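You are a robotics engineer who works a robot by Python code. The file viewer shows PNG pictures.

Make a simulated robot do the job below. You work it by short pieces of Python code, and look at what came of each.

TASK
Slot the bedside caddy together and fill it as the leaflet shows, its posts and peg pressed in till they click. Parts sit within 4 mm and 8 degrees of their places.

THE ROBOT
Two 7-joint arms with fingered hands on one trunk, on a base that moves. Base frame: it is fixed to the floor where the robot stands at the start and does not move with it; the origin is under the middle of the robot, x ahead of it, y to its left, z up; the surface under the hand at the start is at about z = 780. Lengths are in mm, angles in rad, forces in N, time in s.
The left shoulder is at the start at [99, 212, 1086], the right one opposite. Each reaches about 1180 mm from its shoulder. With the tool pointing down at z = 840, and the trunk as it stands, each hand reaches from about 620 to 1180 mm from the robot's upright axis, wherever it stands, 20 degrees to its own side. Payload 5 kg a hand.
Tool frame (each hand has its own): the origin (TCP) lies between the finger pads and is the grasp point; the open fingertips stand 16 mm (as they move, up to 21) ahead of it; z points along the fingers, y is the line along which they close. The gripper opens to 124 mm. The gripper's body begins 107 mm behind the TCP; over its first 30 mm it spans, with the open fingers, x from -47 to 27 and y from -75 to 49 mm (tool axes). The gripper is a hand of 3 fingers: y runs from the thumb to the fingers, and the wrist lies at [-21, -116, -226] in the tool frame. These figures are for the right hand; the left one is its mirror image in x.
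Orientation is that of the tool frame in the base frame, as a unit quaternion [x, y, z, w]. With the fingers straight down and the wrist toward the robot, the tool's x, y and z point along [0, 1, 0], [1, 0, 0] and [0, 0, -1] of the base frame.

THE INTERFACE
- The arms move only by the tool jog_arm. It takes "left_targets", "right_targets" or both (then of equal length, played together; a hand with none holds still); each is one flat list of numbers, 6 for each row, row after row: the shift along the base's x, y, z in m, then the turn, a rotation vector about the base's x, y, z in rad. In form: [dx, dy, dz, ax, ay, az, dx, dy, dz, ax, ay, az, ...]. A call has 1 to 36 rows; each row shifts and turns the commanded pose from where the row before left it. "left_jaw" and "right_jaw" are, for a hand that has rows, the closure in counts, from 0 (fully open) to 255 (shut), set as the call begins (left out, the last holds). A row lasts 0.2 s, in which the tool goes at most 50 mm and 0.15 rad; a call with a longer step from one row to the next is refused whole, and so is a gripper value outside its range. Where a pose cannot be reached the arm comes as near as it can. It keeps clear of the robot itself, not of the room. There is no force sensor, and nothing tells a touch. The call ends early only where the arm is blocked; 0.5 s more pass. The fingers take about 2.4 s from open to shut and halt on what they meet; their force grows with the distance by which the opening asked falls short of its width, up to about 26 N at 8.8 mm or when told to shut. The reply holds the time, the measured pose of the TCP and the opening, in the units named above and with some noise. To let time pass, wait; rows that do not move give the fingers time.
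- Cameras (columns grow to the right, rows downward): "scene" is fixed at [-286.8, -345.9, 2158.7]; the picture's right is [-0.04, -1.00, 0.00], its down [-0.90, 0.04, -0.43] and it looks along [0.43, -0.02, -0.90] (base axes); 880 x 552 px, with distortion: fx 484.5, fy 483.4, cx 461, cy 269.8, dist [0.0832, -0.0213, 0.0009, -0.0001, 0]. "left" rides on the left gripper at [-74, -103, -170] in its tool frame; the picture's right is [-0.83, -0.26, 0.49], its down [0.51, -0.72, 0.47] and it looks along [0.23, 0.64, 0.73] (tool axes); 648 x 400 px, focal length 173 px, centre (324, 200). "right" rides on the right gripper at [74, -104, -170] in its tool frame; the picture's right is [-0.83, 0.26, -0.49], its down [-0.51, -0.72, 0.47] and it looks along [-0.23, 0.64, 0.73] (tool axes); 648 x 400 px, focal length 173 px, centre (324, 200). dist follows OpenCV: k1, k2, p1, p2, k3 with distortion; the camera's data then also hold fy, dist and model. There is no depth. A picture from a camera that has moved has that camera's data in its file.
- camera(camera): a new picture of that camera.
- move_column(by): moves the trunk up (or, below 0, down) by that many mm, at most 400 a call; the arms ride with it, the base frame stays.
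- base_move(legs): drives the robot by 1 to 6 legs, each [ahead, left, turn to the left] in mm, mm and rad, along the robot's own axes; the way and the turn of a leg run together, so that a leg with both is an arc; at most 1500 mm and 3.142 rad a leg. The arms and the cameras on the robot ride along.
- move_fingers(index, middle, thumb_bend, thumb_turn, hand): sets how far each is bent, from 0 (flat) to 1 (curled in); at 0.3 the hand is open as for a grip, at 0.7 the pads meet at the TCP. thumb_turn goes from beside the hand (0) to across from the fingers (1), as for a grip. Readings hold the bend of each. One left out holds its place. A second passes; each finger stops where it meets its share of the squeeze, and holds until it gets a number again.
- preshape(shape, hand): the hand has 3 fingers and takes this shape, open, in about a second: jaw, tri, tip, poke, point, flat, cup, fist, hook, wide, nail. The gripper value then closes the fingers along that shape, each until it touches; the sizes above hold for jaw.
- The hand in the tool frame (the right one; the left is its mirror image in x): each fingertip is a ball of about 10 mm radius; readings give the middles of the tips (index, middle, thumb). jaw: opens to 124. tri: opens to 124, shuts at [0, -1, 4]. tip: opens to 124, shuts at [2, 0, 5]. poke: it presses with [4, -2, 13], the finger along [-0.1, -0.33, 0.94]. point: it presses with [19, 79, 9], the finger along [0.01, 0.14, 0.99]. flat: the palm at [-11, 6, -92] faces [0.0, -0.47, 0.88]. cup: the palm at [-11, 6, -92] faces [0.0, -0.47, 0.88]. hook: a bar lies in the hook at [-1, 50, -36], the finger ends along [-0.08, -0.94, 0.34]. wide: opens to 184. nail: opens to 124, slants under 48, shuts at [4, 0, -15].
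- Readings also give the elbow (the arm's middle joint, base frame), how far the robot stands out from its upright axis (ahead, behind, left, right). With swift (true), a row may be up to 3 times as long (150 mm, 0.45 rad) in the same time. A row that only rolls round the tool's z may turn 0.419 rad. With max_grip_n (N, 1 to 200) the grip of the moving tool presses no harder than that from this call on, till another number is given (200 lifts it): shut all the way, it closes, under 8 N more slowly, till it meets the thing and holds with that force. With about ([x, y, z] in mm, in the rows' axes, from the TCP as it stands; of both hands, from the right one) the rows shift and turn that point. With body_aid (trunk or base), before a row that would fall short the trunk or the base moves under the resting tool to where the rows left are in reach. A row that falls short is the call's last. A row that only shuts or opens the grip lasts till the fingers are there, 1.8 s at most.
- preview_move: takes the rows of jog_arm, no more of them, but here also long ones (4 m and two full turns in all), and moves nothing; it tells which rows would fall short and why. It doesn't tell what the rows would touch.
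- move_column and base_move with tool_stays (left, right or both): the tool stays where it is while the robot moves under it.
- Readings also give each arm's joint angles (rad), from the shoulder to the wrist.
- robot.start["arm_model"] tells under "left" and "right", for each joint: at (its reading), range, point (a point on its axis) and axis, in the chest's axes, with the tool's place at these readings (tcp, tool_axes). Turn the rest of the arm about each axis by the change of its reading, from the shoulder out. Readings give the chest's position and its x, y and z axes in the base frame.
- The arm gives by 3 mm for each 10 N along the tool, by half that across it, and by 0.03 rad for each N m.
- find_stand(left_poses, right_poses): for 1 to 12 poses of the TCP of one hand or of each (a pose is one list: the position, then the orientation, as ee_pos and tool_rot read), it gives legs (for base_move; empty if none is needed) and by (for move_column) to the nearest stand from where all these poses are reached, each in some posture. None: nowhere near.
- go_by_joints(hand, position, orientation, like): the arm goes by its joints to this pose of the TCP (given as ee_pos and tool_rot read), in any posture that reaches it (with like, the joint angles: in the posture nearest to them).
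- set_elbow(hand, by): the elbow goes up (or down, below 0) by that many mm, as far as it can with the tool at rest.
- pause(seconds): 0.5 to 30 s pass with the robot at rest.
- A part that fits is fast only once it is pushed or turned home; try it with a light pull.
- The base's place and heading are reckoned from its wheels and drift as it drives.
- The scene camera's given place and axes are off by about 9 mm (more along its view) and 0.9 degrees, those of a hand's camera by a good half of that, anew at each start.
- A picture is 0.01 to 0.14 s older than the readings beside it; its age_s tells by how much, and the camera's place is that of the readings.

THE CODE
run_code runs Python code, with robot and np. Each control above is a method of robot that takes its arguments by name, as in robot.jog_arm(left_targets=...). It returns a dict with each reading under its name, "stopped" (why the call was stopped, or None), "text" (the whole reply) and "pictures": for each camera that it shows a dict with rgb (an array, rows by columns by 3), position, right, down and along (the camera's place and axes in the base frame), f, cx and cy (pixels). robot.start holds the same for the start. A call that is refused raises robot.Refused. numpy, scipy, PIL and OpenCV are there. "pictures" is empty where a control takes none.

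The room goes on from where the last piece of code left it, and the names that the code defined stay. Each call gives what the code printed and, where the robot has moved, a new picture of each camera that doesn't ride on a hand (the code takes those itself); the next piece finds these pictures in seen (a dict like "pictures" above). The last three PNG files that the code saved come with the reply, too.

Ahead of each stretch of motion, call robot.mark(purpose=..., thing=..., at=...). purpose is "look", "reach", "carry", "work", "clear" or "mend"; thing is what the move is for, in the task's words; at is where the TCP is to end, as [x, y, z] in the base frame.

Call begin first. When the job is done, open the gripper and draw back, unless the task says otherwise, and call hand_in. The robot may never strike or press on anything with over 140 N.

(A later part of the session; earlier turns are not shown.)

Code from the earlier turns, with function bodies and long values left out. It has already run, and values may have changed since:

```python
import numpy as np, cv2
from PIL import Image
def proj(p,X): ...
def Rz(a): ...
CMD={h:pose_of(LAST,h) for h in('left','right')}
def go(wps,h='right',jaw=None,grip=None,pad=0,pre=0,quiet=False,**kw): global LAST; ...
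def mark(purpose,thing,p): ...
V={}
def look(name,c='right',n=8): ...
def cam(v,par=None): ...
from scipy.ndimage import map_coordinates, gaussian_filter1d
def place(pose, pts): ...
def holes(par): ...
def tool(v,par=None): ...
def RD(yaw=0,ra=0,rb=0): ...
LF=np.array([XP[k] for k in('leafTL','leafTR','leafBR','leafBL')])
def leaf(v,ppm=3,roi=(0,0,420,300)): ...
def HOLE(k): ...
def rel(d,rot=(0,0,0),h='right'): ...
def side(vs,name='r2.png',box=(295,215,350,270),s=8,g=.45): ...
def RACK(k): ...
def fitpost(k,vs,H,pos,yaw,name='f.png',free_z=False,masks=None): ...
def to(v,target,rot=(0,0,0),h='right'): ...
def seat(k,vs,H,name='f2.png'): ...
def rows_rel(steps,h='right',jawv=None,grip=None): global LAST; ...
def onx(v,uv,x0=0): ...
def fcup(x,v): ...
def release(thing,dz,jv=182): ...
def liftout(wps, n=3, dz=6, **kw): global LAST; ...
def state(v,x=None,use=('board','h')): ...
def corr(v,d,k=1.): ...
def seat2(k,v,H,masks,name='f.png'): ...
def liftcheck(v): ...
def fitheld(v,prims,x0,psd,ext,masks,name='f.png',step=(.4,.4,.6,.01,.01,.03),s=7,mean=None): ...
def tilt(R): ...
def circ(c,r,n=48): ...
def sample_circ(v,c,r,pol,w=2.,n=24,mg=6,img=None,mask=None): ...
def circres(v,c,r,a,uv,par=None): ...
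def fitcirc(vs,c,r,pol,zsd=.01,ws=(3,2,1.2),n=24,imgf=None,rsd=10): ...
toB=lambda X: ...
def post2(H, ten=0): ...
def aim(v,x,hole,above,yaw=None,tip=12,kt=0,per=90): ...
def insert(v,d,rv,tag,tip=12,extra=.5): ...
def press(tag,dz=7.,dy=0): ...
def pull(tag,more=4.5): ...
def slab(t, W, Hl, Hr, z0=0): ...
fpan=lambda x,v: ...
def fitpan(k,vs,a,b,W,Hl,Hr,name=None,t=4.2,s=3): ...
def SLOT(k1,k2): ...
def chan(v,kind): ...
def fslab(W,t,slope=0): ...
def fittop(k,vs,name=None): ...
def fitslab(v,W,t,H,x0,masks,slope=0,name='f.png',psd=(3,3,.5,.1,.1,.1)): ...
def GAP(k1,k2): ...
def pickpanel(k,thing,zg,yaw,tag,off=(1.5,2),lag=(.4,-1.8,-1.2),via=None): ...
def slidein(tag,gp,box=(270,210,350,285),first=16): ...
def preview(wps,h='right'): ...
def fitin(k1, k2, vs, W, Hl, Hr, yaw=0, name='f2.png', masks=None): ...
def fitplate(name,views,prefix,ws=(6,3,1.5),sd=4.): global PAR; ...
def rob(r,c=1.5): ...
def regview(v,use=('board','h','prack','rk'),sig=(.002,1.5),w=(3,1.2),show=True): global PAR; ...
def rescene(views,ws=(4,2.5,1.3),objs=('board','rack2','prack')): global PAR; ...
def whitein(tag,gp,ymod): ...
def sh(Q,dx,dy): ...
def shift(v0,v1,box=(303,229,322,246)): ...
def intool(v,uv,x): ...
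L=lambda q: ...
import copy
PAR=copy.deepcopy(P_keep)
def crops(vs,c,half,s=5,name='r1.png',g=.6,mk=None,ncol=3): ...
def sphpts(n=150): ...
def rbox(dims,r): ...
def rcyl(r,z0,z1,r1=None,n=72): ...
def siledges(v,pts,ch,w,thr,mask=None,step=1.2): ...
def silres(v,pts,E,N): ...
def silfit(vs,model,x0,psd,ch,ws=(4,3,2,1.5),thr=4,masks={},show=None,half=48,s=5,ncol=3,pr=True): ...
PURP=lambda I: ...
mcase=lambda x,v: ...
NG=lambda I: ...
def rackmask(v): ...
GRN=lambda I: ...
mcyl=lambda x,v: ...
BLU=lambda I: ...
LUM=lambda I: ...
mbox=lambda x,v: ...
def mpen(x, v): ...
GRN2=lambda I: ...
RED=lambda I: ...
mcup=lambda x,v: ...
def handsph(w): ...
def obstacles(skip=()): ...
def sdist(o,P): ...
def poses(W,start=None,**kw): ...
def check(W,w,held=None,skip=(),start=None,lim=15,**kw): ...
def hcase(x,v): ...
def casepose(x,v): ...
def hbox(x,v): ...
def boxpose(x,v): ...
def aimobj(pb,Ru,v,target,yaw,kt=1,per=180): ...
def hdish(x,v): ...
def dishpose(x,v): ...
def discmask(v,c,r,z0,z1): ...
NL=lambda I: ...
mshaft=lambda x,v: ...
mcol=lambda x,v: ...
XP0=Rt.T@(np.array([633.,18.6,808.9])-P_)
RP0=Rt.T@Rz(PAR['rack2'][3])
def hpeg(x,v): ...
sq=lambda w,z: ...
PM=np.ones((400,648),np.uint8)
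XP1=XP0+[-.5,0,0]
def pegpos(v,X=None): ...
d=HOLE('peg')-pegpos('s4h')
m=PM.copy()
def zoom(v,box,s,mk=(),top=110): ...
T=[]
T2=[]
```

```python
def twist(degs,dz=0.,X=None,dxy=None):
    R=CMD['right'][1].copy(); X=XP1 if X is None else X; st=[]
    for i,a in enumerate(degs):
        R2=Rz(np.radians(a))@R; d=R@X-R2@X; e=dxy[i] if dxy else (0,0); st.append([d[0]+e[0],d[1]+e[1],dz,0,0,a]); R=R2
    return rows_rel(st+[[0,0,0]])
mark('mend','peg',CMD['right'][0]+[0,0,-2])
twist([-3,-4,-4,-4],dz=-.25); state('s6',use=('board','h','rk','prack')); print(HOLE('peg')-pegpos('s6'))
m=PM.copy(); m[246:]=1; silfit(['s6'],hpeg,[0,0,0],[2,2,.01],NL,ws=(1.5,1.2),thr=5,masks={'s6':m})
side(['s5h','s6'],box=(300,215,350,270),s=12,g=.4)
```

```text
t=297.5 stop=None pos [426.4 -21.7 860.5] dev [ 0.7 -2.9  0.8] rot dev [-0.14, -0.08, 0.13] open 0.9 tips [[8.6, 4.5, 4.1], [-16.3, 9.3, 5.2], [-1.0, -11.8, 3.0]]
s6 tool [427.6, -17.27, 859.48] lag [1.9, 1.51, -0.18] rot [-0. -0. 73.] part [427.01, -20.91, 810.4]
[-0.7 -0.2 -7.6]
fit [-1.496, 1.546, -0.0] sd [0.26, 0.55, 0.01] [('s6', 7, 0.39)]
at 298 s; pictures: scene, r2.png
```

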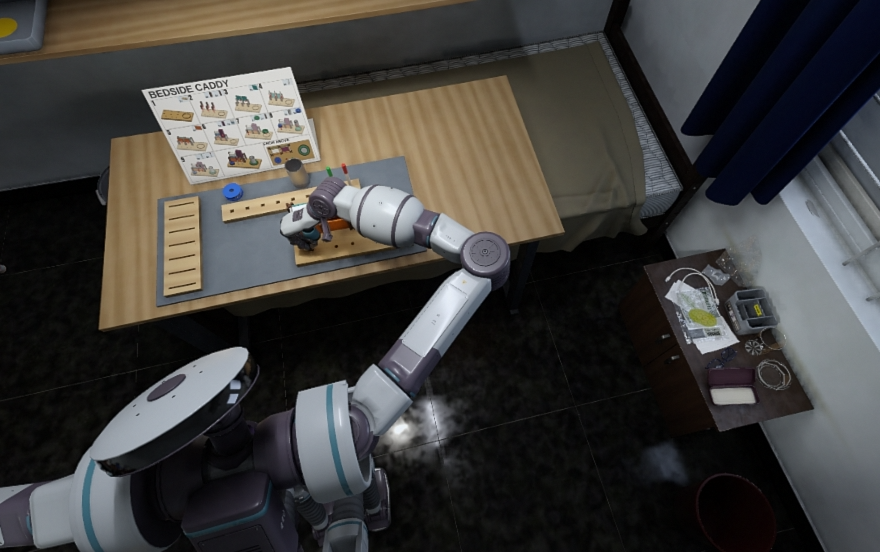

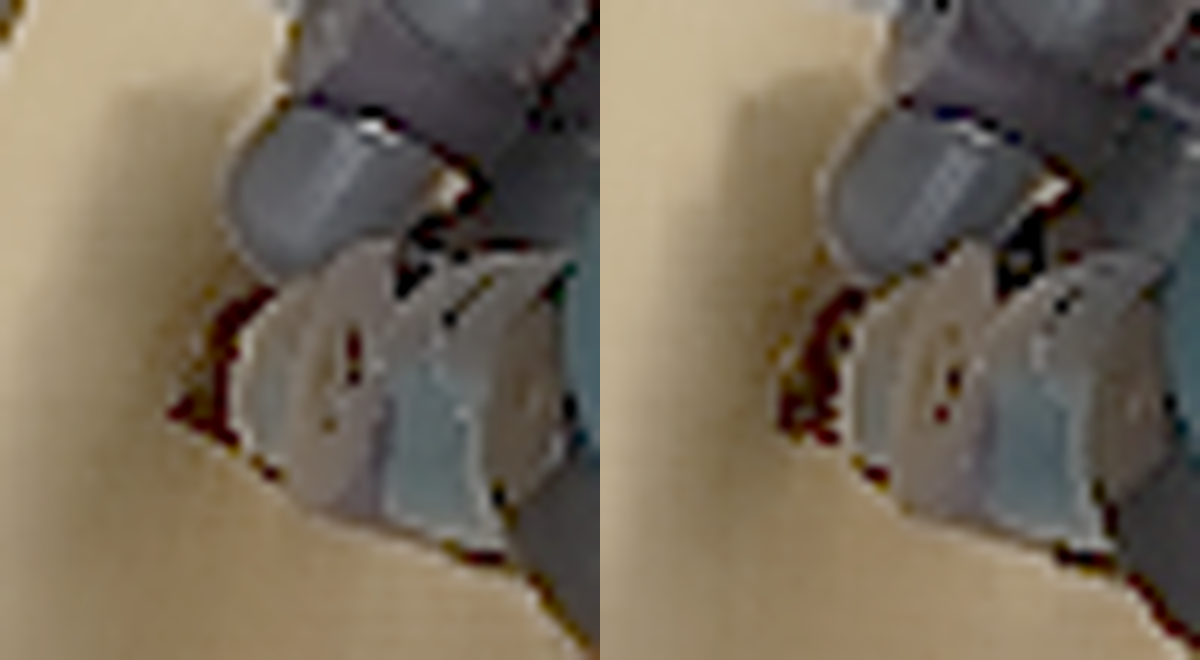

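```python
look('s6h',n=40); PAR['n_s6h']=PAR['n_s6'].copy(); regview('s6h',use=('board','h','rk','prack'))
T=[];T2=[]
for v,up in(('s3',0),('s4h',0),('s5h',2.3),('s6h',2.3)):
    c0=pegpos(v)+[0,0,up]; Rb=Rz(PAR['board'][3]); b_=(308,236,326,258)
    mk=[(HOLE('peg')+sq(4.5,0)@Rb.T,(0,255,255)),(c0+rcyl(8.5,0,0)[:73],(255,255,0))]
    T.append(zoom(v,b_,20)); T2.append(zoom(v,b_,20,mk))
    I=V[v]['rgb'][...,1].astype(float)
    for c_,n_ in(((317.8,241.3),(-.78,-.62)),((316,244.5),(-.98,-.2))):
        o=np.arange(-3,3.1,.5); t_=np.array([n_[1],-n_[0]]); pr=np.mean([map_coordinates(I,[c_[1]+o*n_[1]+k*t_[1],c_[0]+o*n_[0]+k*t_[0]],order=1) for k in(-1,0,1)],0)
        print(v,pr.round().astype(int).tolist())
Image.fromarray(np.vstack([np.hstack(T),np.hstack(T2)])).save('r1.png')
Image.fromarray(np.hstack([leaf('p4',6,(200,100,330,200)),leaf('c1',6,(200,100,330,200))])).save('r2.png')
```

```text
s6h view corr [0.04, -0.12, -0.03] [2.3, 4.08, 0.24] n 107 res 0.12
s3 [39, 27, 12, 6, 4, 1, 1, 1, 7, 15, 19, 19, 21]
s3 [41, 16, 1, 1, 2, 2, 5, 24, 42, 43, 41, 41, 41]
s4h [42, 30, 16, 8, 5, 1, 2, 9, 17, 19, 18, 17, 18]
s4h [54, 29, 12, 7, 1, 0, 1, 6, 10, 11, 12, 13, 14]
s5h [48, 35, 19, 5, 0, 1, 3, 7, 12, 13, 12, 13, 15]
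s5h [21, 7, 1, 3, 4, 7, 12, 15, 15, 16, 18, 19, 20]
s6h [17, 9, 4, 3, 1, 1, 3, 6, 9, 9, 9, 9, 11]
s6h [3, 2, 0, 0, 1, 4, 9, 14, 17, 15, 11, 14, 16]
at 298 s; pictures: r1.png, r2.png
```

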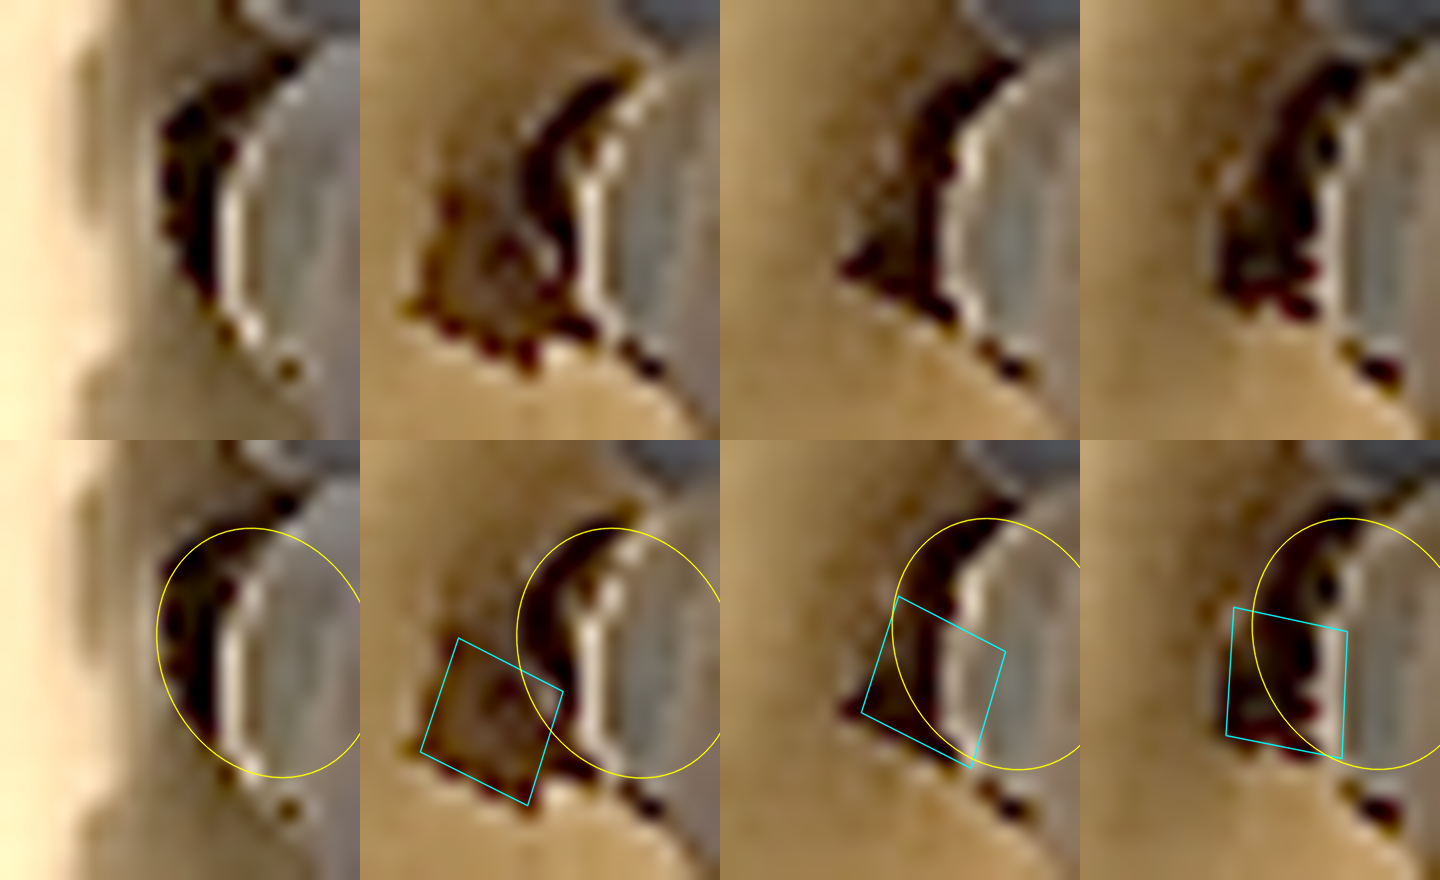

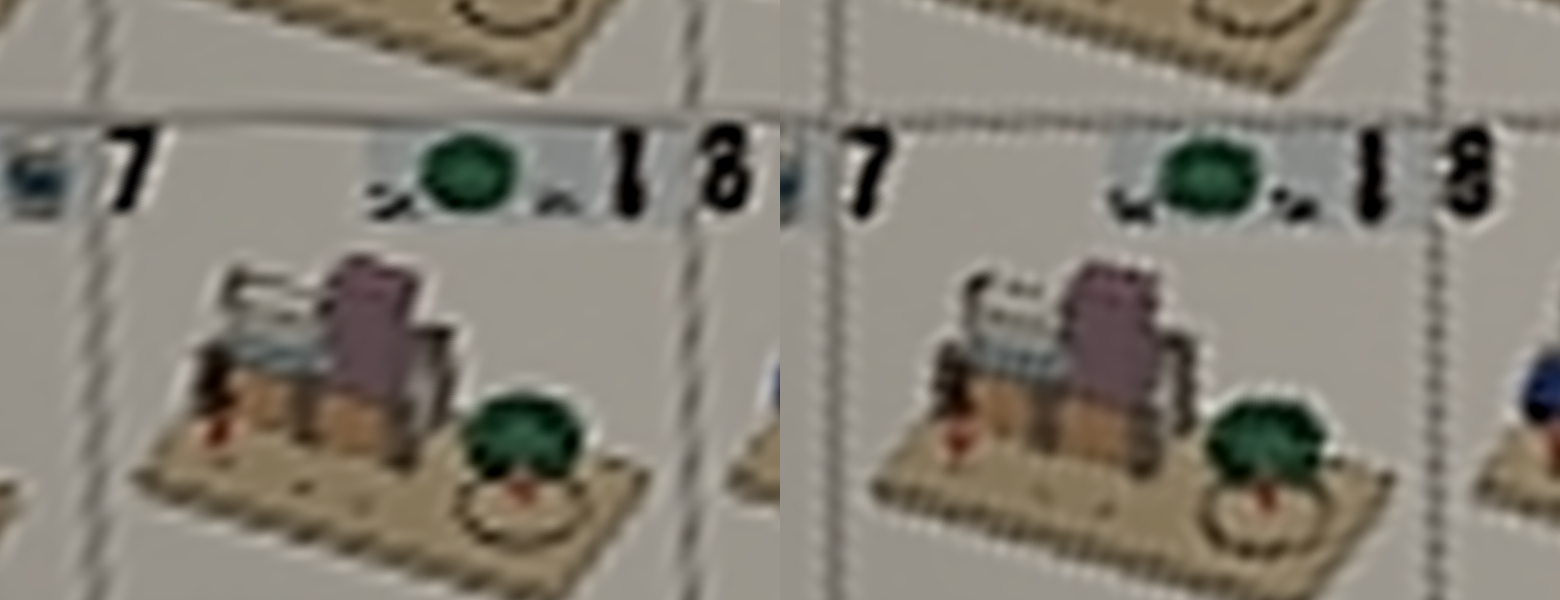

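```python
twist([2,2,0],dz=-1.1,dxy=[(-.4,0),(0,0),(0,0)]); look('s7',n=40); regview('s7',use=('board','h','rk','prack')); print(tool('s7')[0]-CMD['right'][0],HOLE('peg')-pegpos('s7'))
m=PM.copy(); m[246:]=1; silfit(['s7'],hpeg,[-1,1,0],[2,2,.01],NL,ws=(1.5,1.2),thr=3,masks={'s7':m})
def pegshow(vs):
    T=[];T2=[]
    for v,up in vs:
        c0=pegpos(v)+[0,0,up]; Rb=Rz(PAR['board'][3]); b_=(308,236,326,258)
        mk=[(HOLE('peg')+sq(4.5,0)@Rb.T,(0,255,255)),(c0+rcyl(8.5,0,0)[:73],(255,255,0))]
        T.append(zoom(v,b_,20)); T2.append(zoom(v,b_,20,mk)); I=V[v]['rgb'][...,1].astype(float)
        for c_,n_ in(((317.8,241.3),(-.78,-.62)),):
            o=np.arange(-3,3.1,.5); t_=np.array([n_[1],-n_[0]]); pr=np.mean([map_coordinates(I,[c_[1]+o*n_[1]+k*t_[1],c_[0]+o*n_[0]+k*t_[0]],order=1) for k in(-1,0,1)],0)
            print(v,pr.round().astype(int).tolist())
    Image.fromarray(np.vstack([np.hstack(T),np.hstack(T2)])).save('r1.png')
pegshow((('s4h',0),('s5h',2.3),('s6h',2.3),('s7',2.3))); side(['s6h','s7'],box=(300,215,350,270),s=12,g=.4)
```

```text
t=298.8 stop=None pos [426.1 -22.6 857.5] dev [ 0.8 -3.5  1.1] rot dev [-0.07, -0.34, 0.03] open 1.0 tips [[8.6, 4.5, 4.1], [-16.3, 9.8, 4.1], [-1.0, -11.8, 3.0]]
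s7 view corr [0.06, -0.1, -0.03] [1.33, 3.07, -0.33] n 108 res 0.13
[1.7 1.3 1.1] [-0.4 -0.1 -5.7]
fit [-1.43, 1.581, -0.0] sd [0.27, 0.56, 0.01] [('s7', 8, 0.47)]
s4h [42, 30, 16, 8, 5, 1, 2, 9, 17, 19, 18, 17, 18]
s5h [48, 35, 19, 5, 0, 1, 3, 7, 12, 13, 12, 13, 15]
s6h [17, 9, 4, 3, 1, 1, 3, 6, 9, 9, 9, 9, 11]
s7 [35, 16, 5, 3, 2, 2, 3, 8, 13, 14, 13, 13, 14]
at 299 s; pictures: scene, r1.png, r2.png
```

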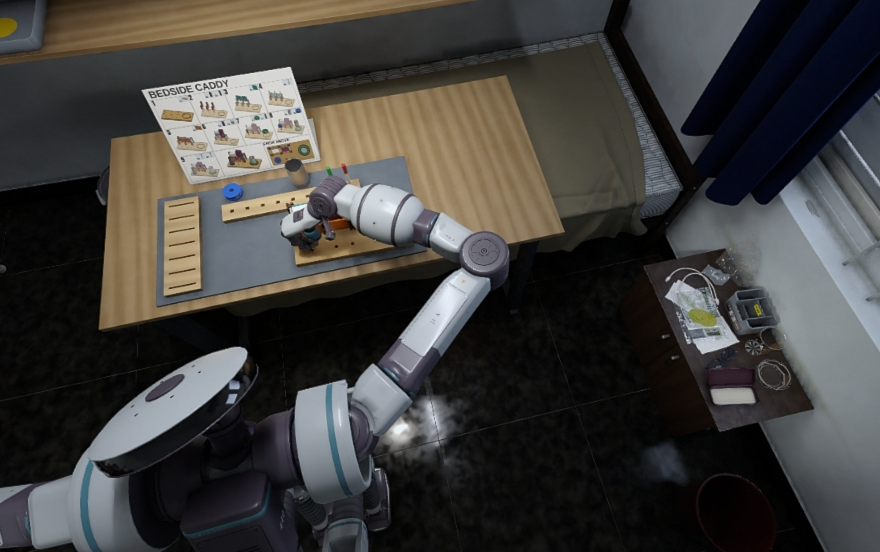

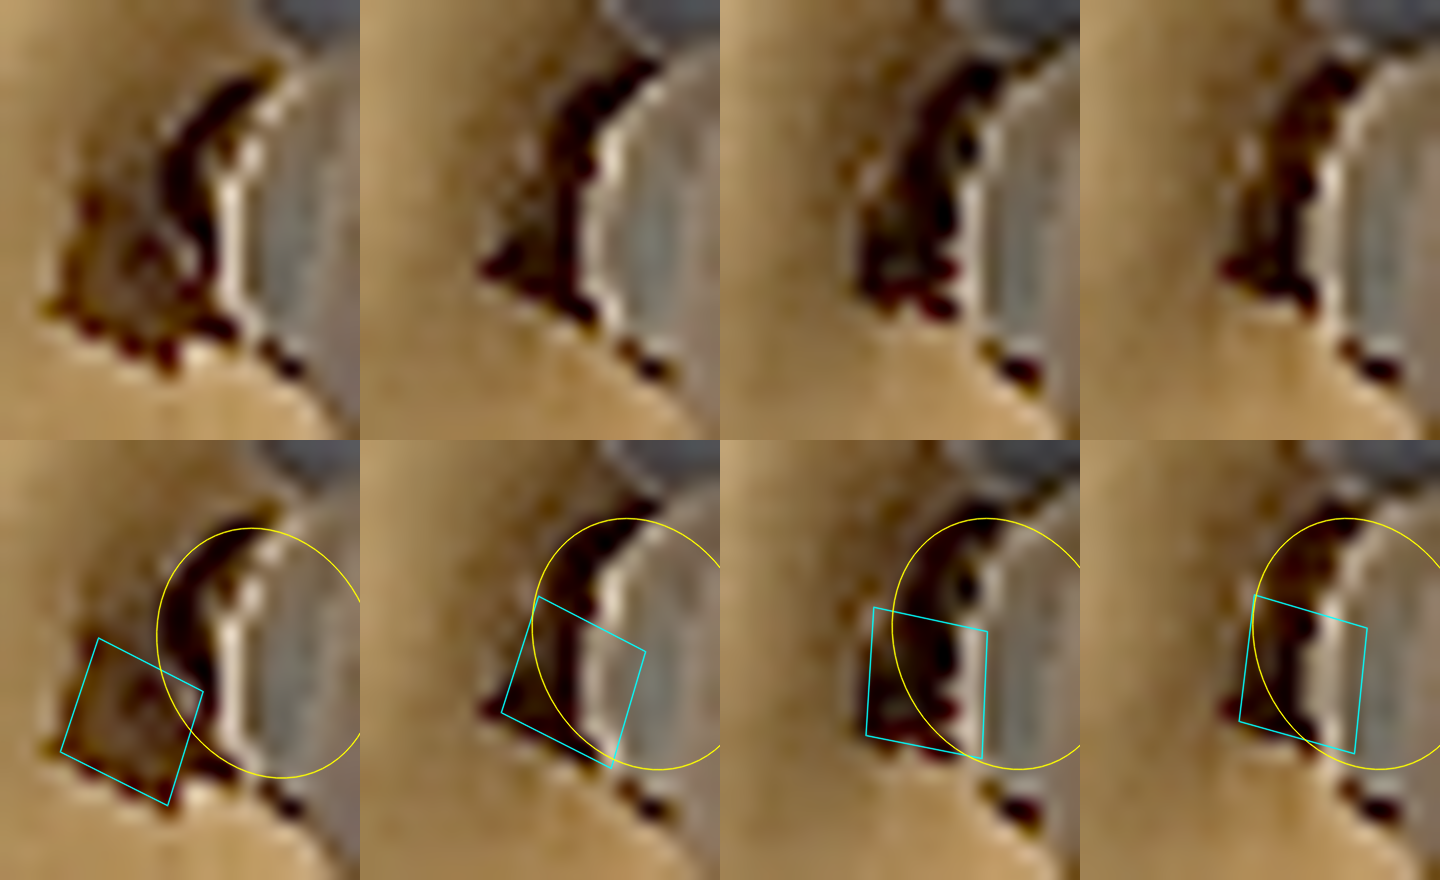

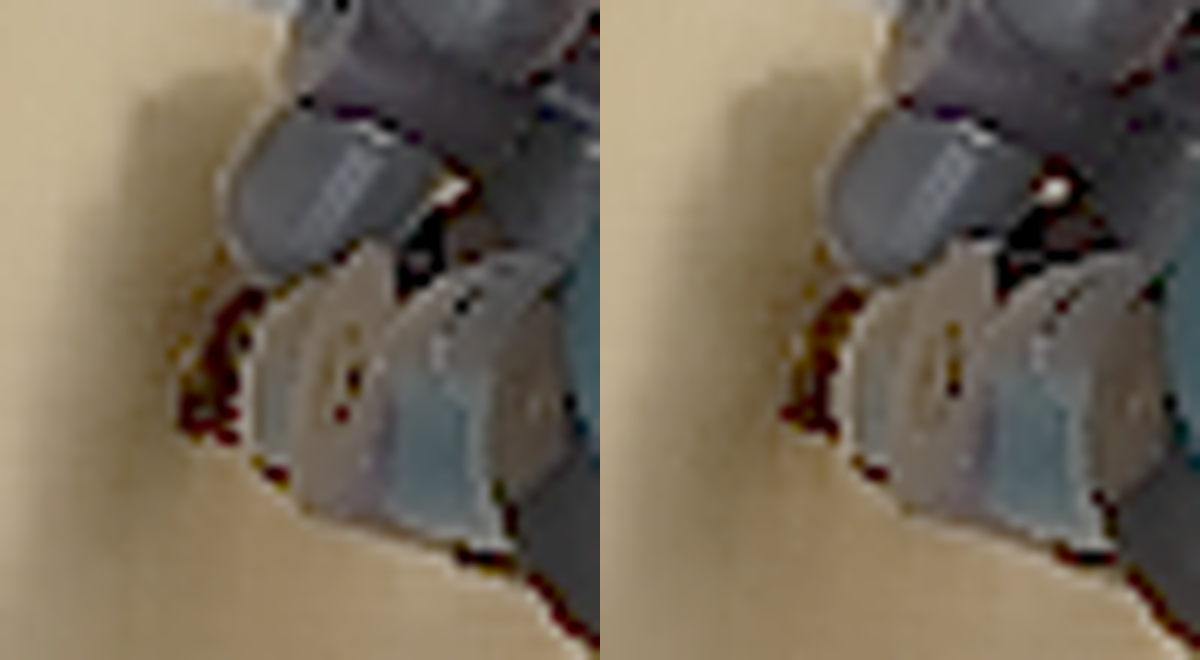

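```python
T=[];T2=[]
for v in('s3','s4h','s5h','s6h','s7'):
    c0=pegpos(v); b_=(330,224,346,242)
    a=V[v]['rgb'][b_[1]:b_[3],b_[0]:b_[2]].astype(float); ch=np.clip((a[...,0]-a[...,2])*12+40,0,255).astype(np.uint8)
    T2.append(cv2.resize(np.dstack([ch]*3),None,fx=18,fy=18,interpolation=cv2.INTER_CUBIC)); T.append(zoom(v,b_,18,[(c0+rcyl(4.3,43.8,43.8)[:73],(255,255,0)),(c0+rcyl(4.3,49,49)[:73],(0,255,255))],top=50))
Image.fromarray(np.vstack([np.hstack(T),np.hstack(T2)])).save('r1.png')
look('Ss7','scene',30)
Image.fromarray(np.hstack([zoom(v,(298,234,324,256),22,top=230) for v in('Ss4','Ss7')])).save('r2.png')
P_keep=copy.deepcopy(PAR); rescene(['s7'],objs=('board',)); PAR=P_keep
```

```text
board [513.2697, -70.0453, 813.4652, -0.0338] moved [-0.383, -0.428, 0.0, 0.0]
s7 [0.12, -0.03, -0.03] [ 1.3  2.3 -0.4] 111 0.15
at 299 s; pictures: r1.png, r2.png
```

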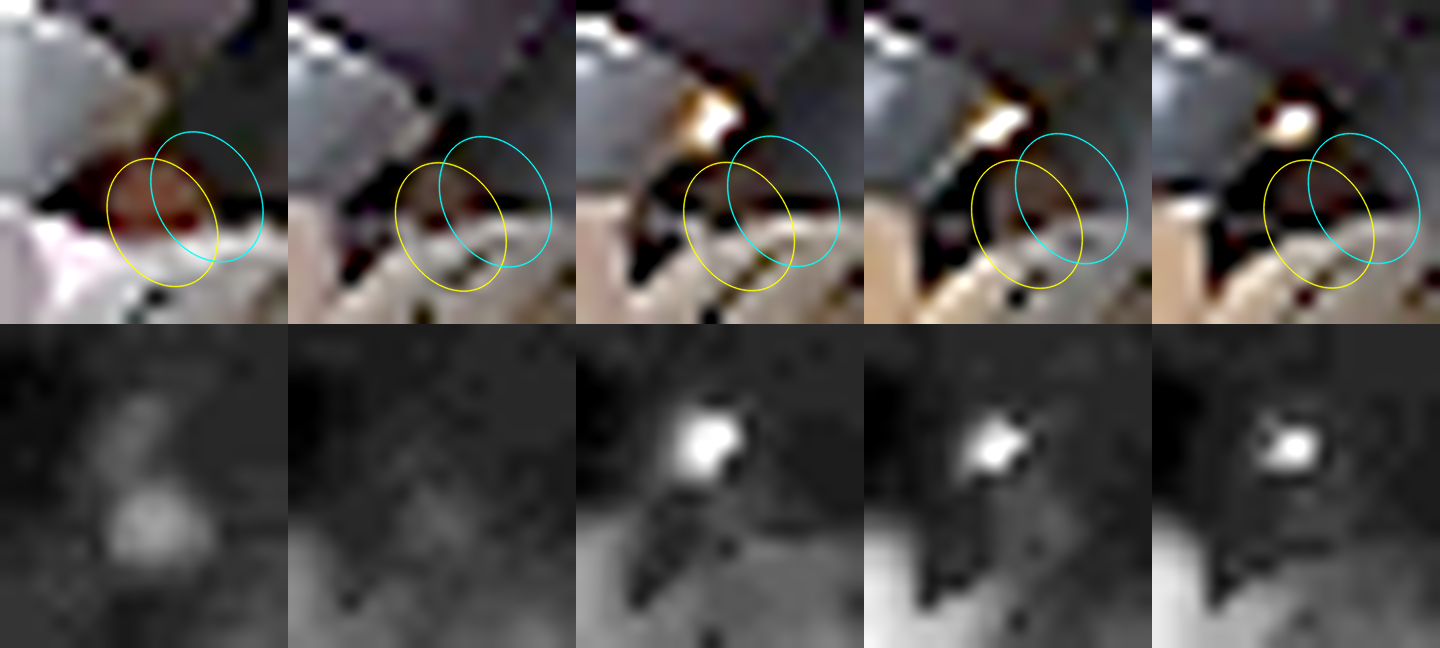

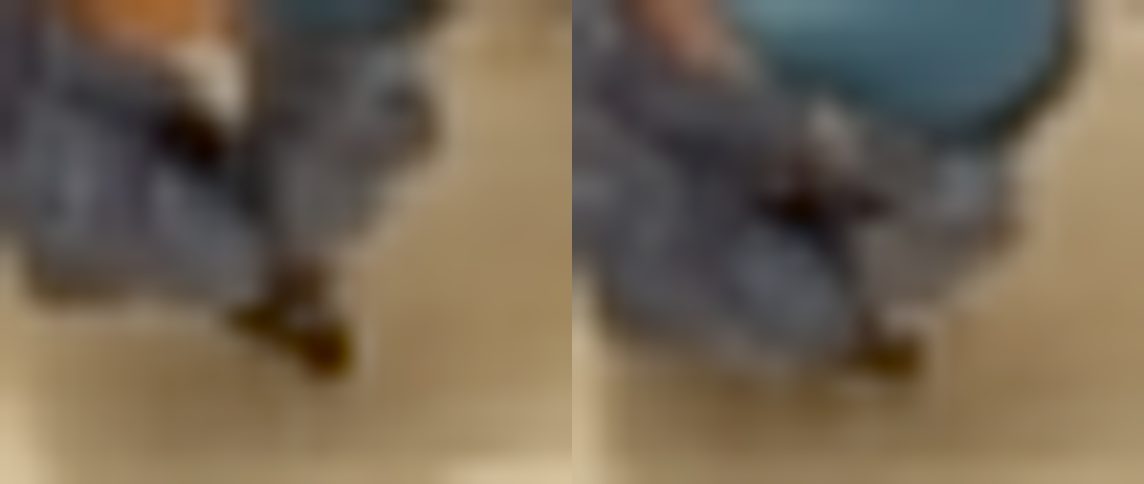

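```python
P_=tool('s7')[0]
for yaw in (77,65,55,45,100,110):
    R=RD(yaw); p_=HOLE('peg')-R@XP1; O=obstacles(('peg',)); S=handsph(4); res={}
    for zz in (857.5,850):
        P=np.r_[p_[:2],zz]+S[:,:3]@R.T
        print(yaw,zz,{k:round(float((sdist(o,P)-S[:,3]).min()),1) for k,o in O.items() if (sdist(o,P)-S[:,3]).min()<16})
for v in ['f4','f5i','f5p','f5q','g4','g5i','g5p','g5q','h4','h5i','h5p','h5q']: print(v,tool(v)[0][2].round(1),V[v]['reading']['right_opening'])
```

```text
77 857.5 {'FL': 14.3}
77 850 {'FL': 11.2}
65 857.5 {'FL': 9.9}
65 850 {'FL': 6.0, 'FLFM': 15.6}
55 857.5 {'FL': 7.6, 'FLFM': 15.9}
55 850 {'FL': 3.1, 'FLFM': 12.4}
45 857.5 {'FL': 7.9, 'FLFM': 14.2, 'box': 15.0}
45 850 {'FL': 3.5, 'FLFM': 10.1, 'box': 14.8}
100 857.5 {'case': 15.5}
100 850 {'case': 12.7}
110 857.5 {'case': 11.7}
110 850 {'case': 8.5}
f4 883.5 14.7
f5i 869.1 14.7
f5p 865.2 13.3
f5q 865.9 12.3
g4 911.7 11.3
g5i 898.2 11.0
g5p 893.2 11.9
g5q 893.9 11.2
h4 915.8 17.7
h5i 898.1 17.7
h5p 895.0 15.6
h5q 896.6 15.2
at 299 s; pictures: none, as the robot has not moved
```

```python
R=CMD['right'][1].copy(); st=[]
for a,dz in zip([-3,-5,-5,-5,-4],[.8,.5,0,0,0]):
    R2=Rz(np.radians(a))@R; d=R@XP1-R2@XP1; st.append([d[0]-.1,d[1],dz,0,0,a]); R=R2
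rows_rel(st+[[0,0,0]]); look('s8',n=40); regview('s8',use=('board','h','rk','prack')); print(tool('s8')[0]-CMD['right'][0],HOLE('peg')-pegpos('s8'))
pegshow((('s4h',0),('s6h',0),('s7',0),('s8',0))); side(['s7','s8'],box=(300,215,350,270),s=12,g=.4)
```

```text
t=300.3 stop=None pos [424.1 -17.6 857.9] dev [-0.8 -0.3  0.2] rot dev [0.2, 0.17, 0.09] open 0.6 tips [[7.7, 3.2, 4.2], [-15.6, 10.4, 4.5], [-0.8, -11.5, 2.6]]
s8 view corr [0.13, -0.12, -0.09] [1.24, 3.2, -0.7] n 148 res 0.09
[ 2.3  1.3 -0. ] [-0.2 -0.1 -5.8]
s4h [42, 30, 16, 8, 5, 1, 2, 9, 17, 19, 18, 17, 18]
s6h [17, 9, 4, 3, 1, 1, 3, 6, 9, 9, 9, 9, 11]
s7 [35, 16, 5, 3, 2, 2, 3, 8, 13, 14, 13, 13, 14]
s8 [8, 8, 9, 2, 0, 1, 5, 10, 12, 11, 10, 10, 11]
at 300 s; pictures: scene, r1.png, r2.png
```

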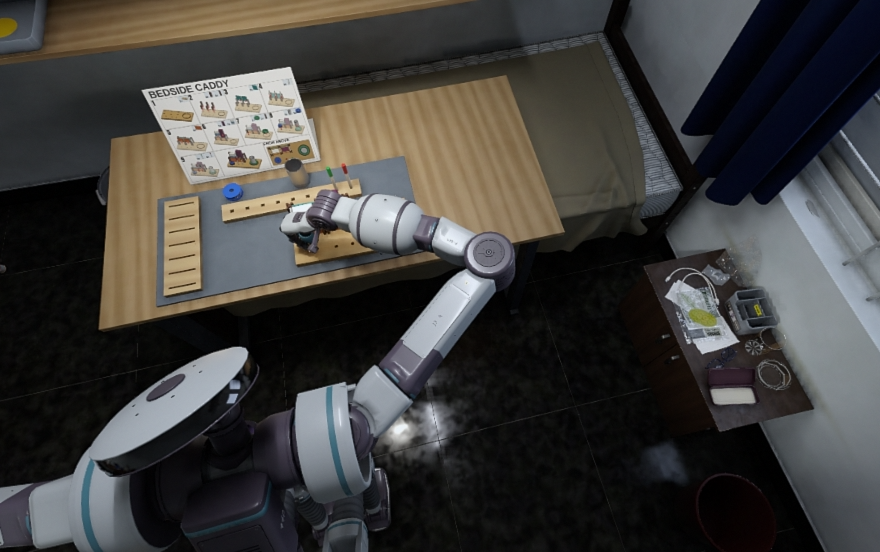

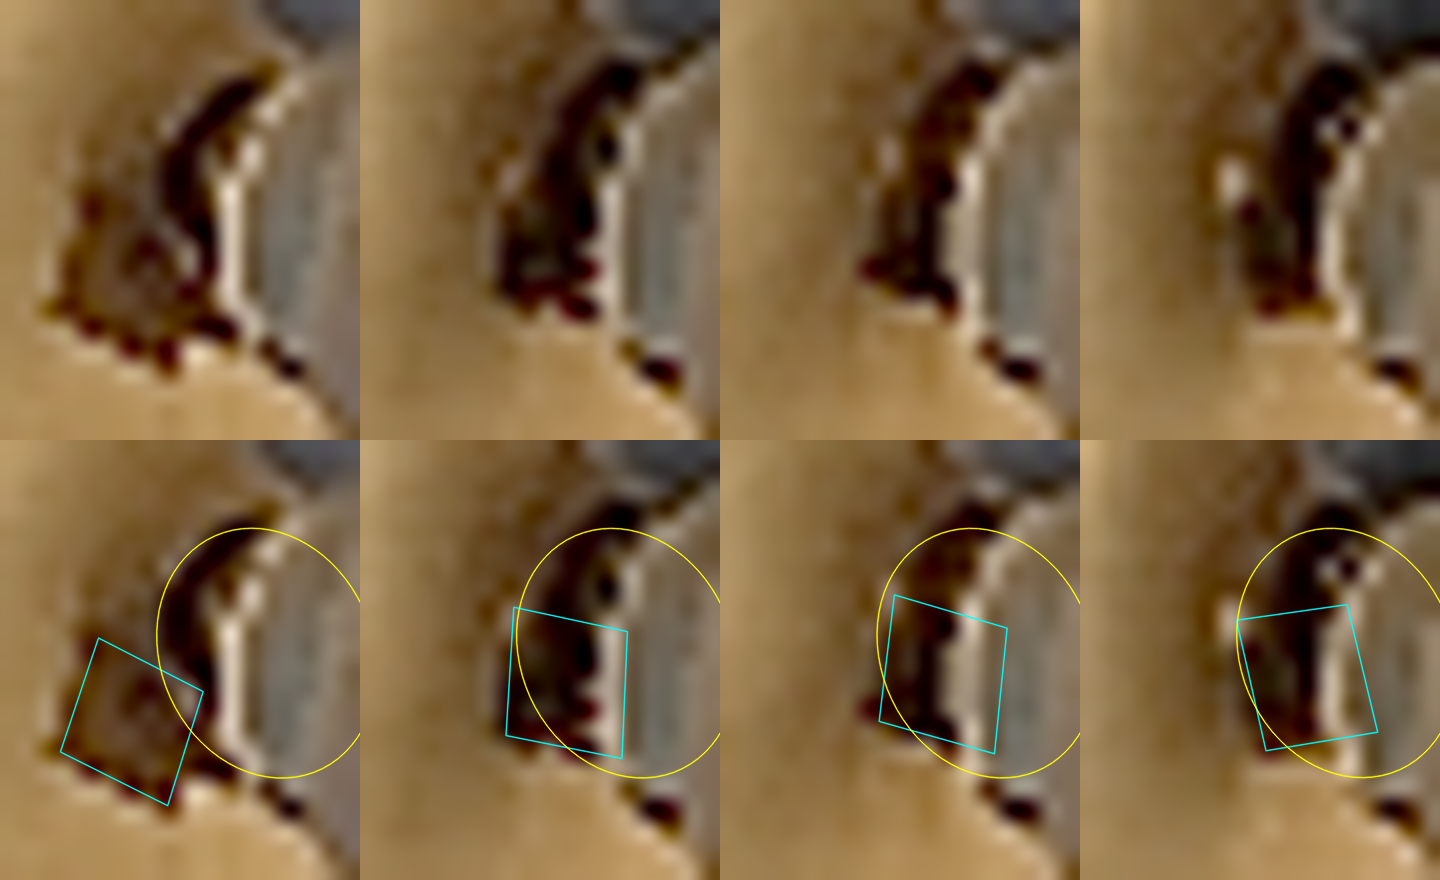

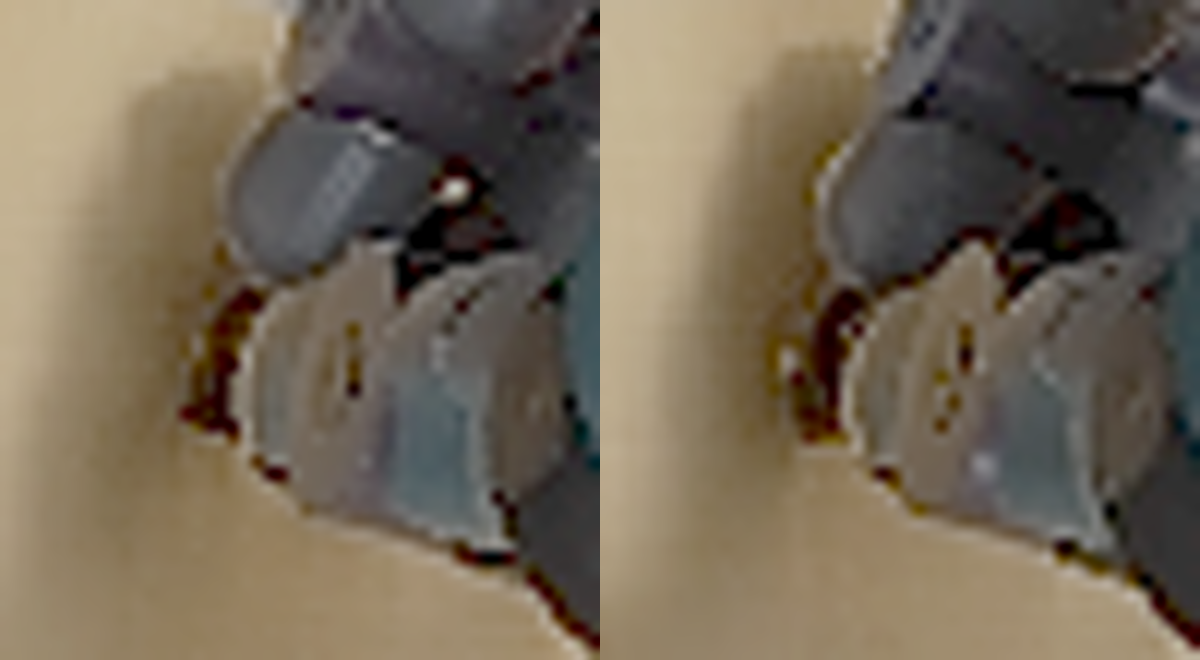

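```python
R=CMD['right'][1]; R2=RD(85); c=CMD['right'][0]; p2=c+R@XP1-R2@XP1+[0,0,28]
mark('mend','peg',p2)
r=go([c+[0,0,7],(p2,R2)],vmax=30,acc=10,blend=4,pad=1); look('s9',n=60); regview('s9',use=('board','h','rk','prack')); print(tool('s9')[0]-CMD['right'][0],HOLE('peg')-pegpos('s9'))
b_=(304,234,328,260); Rb=Rz(PAR['board'][3]); T=[];T2=[]
for v in('s4h','s9'):
    c0=pegpos(v); P_,Rt=tool(v)
    mk=[(HOLE('peg')+sq(4.5,0)@Rb.T,(0,255,255)),(c0+rcyl(8.5,0,0)[:73],(255,255,0)),(c0+sq(3.9,-11.5)@(Rt@RP0).T,(255,0,255))]
    T.append(zoom(v,b_,20)); T2.append(zoom(v,b_,20,mk))
Image.fromarray(np.vstack([np.hstack(T),np.hstack(T2)])).save('r1.png')
look('Ss9','scene',30)
Image.fromarray(np.hstack([zoom(v,(298,232,324,256),22,top=230) for v in('Ss4','Ss9')])).save('r2.png')
```

```text
t=302.0 stop=None pos [426.2 -22.6 883.7] dev [ 1.2 -2.9 -2. ] rot dev [0.26, 0.19, -0.08] open 0.0 tips [[8.6, 3.2, 3.6], [-15.6, 10.4, 4.5], [-0.3, -11.1, 2.8]]
s9 view corr [0.1, -0.03, -0.16] [1.89, 3.64, 0.95] n 98 res 0.12
[ 2.3  1.3 -1.8] [ -0.1  -0.3 -32. ]
at 302 s; pictures: scene, r1.png, r2.png
```

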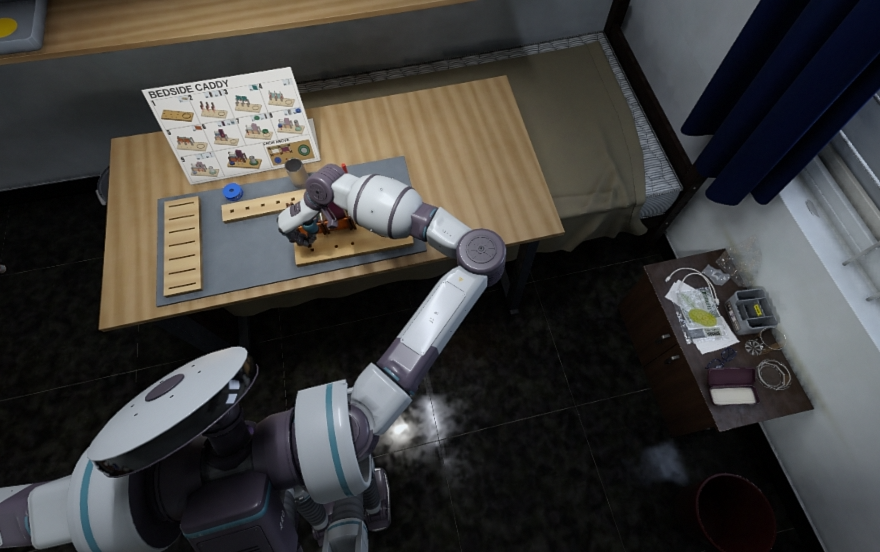

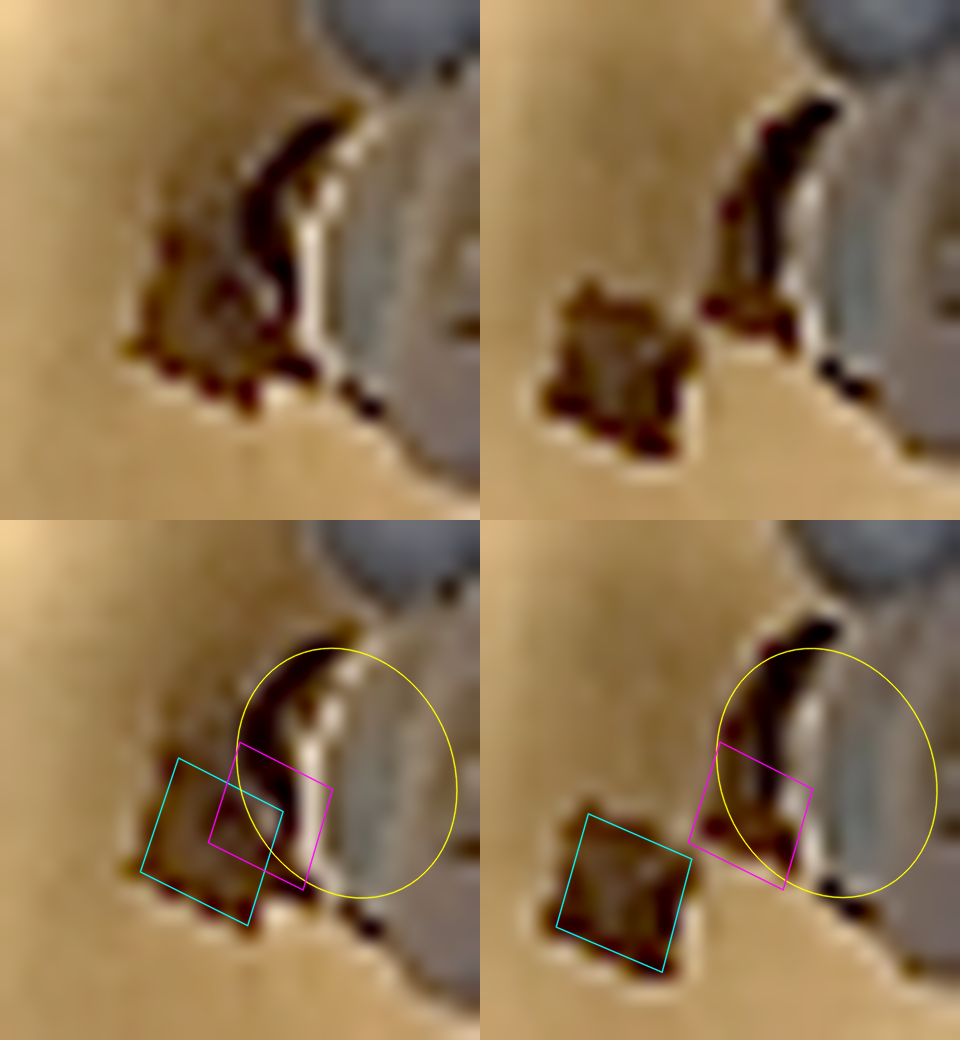

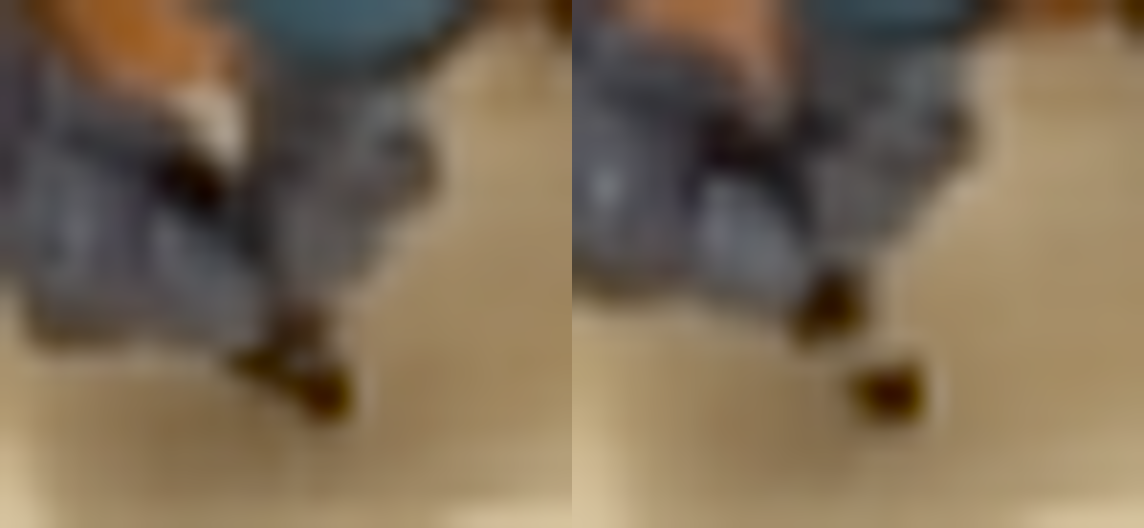

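```python
for s_ in 'bcdefgh':
    print([(v,round(float(tool(v)[0][2]),1)) for v in V if v[0]==s_])
T=[]
for v in ('o5','o3b','q6','n5'):
    B=PAR['board'] if v!='n5' else np.array([506.2,-71.2,813.47,-0.0067]); h=place(B,holes(PAR)['peg']); u_=proj(cam(v),h).astype(int); b_=(u_[0]-11,u_[1]-11,u_[0]+11,u_[1]+11)
    T.append(zoom(v,b_,16,[(h+sq(4.5,0)@Rz(B[3]).T,(0,255,255)),(h+sq(4.5,-13)@Rz(B[3]).T,(255,0,255))],top=200))
Image.fromarray(np.hstack(T)).save('r1.png')
```

```text
[('b1', 863.1), ('b2', 864.4), ('b3', 864.2), ('b4', 863.3), ('b5', 904.0)]
[('c1', 930.7), ('c2', 930.8), ('c3', 883.1), ('c4', 873.0), ('c5', 868.1), ('c6', 864.1), ('c7', 865.2)]
[('d1', 904.7), ('d2', 862.8), ('d3', 863.8), ('d4', 929.2), ('d5', 881.7), ('d6', 865.8), ('d7', 861.1), ('d8', 861.9)]
[('e1', 893.9), ('e2', 944.4), ('e3', 914.5), ('e4p', 890.7), ('e5p', 889.7), ('e5q', 890.4)]
[('f1', 914.0), ('f2', 863.7), ('f3', 927.7), ('f4', 883.5), ('f5i', 869.1), ('f5p', 865.2), ('f5q', 865.9)]
[('g1', 891.9), ('g2', 892.3), ('g3', 943.3), ('g4', 911.7), ('g5i', 898.2), ('g5p', 893.2), ('g5q', 893.9), ('g5r', 894.8)]
[('h1', 892.6), ('h2', 893.1), ('h3', 946.5), ('h4', 915.8), ('h5i', 898.1), ('h5p', 895.0), ('h5q', 896.6)]
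at 302 s; pictures: r1.png
```

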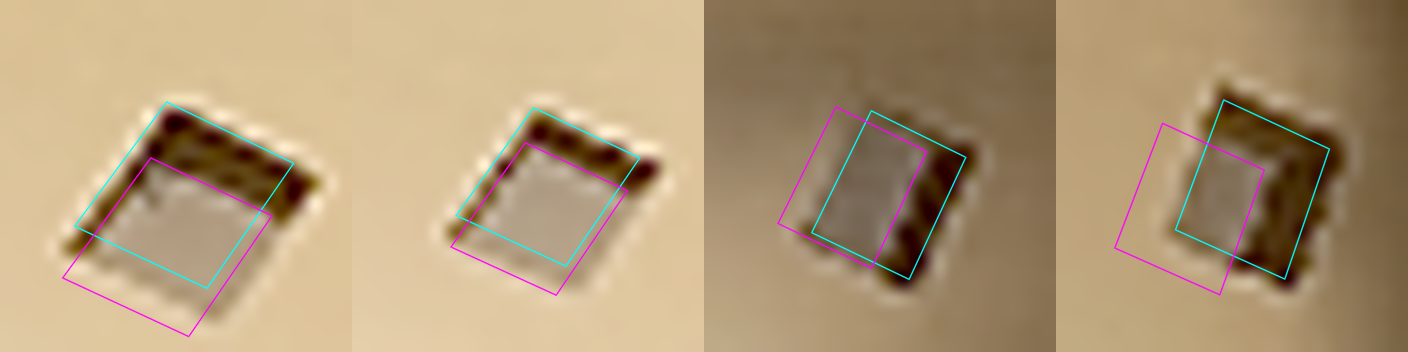

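```python
for v in ('o3b','o5','o6','o3a'): regview(v,use=('board','rk','prack'),show=False)
mh=lambda x,v:sq(x[2]/2,0)[:4]@Rz(PAR['board'][3]+np.radians(x[3])).T+HOLE('peg')+[x[0],x[1],0]
import functools
_se=siledges
def siledges(v,pts,ch,w,thr,mask=None,step=.5): return _se(v,pts,ch,w,thr,mask,step)
NR=lambda I:-(I[...,0]+I[...,1])/2
for vs in (['o5'],['o3b'],['o6'],['q6'],['q7'],['q5'],['p5'],['p6'],['s4h'],['s9']):
    silfit(vs,mh,[0,0,10.3,0],[2,2,2,3],NR,ws=(1.5,1.2,1),thr=2)
xh=silfit(['s9'],mh,[0,0,10.3,0],[2,2,2,3],NR,ws=(1.5,1.2,1),thr=2,show='r1.png',half=12,s=30)
def mten(x,v,zt=45.):  # tip centre x,y in tool; size; yaw to the board
    P_,Rt=tool(v); c=P_+Rt@[x[0],x[1],zt]; Q=Rz(np.radians(x[3]))@Rt@RP0
    return np.r_[sq(x[2]/2,0)[:4],sq(x[2]/2,12)[:4]]@Q.T+c
TM=np.ones((400,648),np.uint8); TM[242:253,311:319]=0; TM[250:256,305:315]=1
for sz,ssd in((9.4,.01),(9.4,1)):
    xt=silfit(['s9'],mten,[-4.4,2,sz,0],[3,3,ssd,10],NR,ws=(1.5,1.2,1),thr=2,masks={'s9':TM},show='r2.png',half=12,s=30)
    print(tilt(Rz(np.radians(xt[3]))@tool('s9')[1]@RP0),mten(xt,'s9')[:4].mean(0)-HOLE('peg'))
```

```text
fit [-0.132, 0.016, 10.504, -0.084] sd [0.05, 0.05, 0.53, 2.89] [('o5', 87, 0.16)]
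fit [-0.143, 0.087, 10.58, -0.116] sd [0.06, 0.06, 0.54, 2.89] [('o3b', 74, 0.16)]
fit [-0.125, -0.021, 10.554, 0.105] sd [0.05, 0.05, 0.53, 2.89] [('o6', 90, 0.13)]
fit [-0.008, 0.045, 10.552, 0.104] sd [0.06, 0.07, 0.54, 2.89] [('q6', 71, 0.19)]
fit [0.028, 0.111, 10.77, 0.197] sd [0.06, 0.07, 0.54, 2.89] [('q7', 73, 0.18)]
fit [-0.13, -0.129, 10.614, 0.131] sd [0.09, 0.1, 0.55, 2.89] [('q5', 56, 0.16)]
fit [-0.177, -0.002, 10.166, -0.023] sd [0.11, 0.14, 0.54, 2.9] [('p5', 42, 0.16)]
fit [0.28, 0.012, 10.365, -0.026] sd [0.1, 0.12, 0.54, 2.9] [('p6', 50, 0.1)]
fit [-0.019, 0.213, 10.916, -0.256] sd [0.11, 0.11, 0.56, 2.89] [('s4h', 48, 0.25)]
fit [-0.237, -0.047, 10.667, 0.152] sd [0.1, 0.1, 0.55, 2.89] [('s9', 55, 0.24)]
fit [-0.237, -0.047, 10.667, 0.152] sd [0.1, 0.1, 0.55, 2.89] [('s9', 55, 0.24)]
fit [-3.634, 1.523, 9.4, 0.825] sd [0.76, 0.79, 0.01, 9.33] [('s9', 25, 0.29)]
[ 0.2  0.1 -3.9] [-0.7  0.  25.4]
fit [-4.289, 2.044, 10.578, 0.148] sd [0.88, 0.88, 0.5, 9.18] [('s9', 25, 0.26)]
[ 0.2  0.1 -4.6] [-0.   0.5 25.4]
at 302 s; pictures: r1.png, r2.png
```

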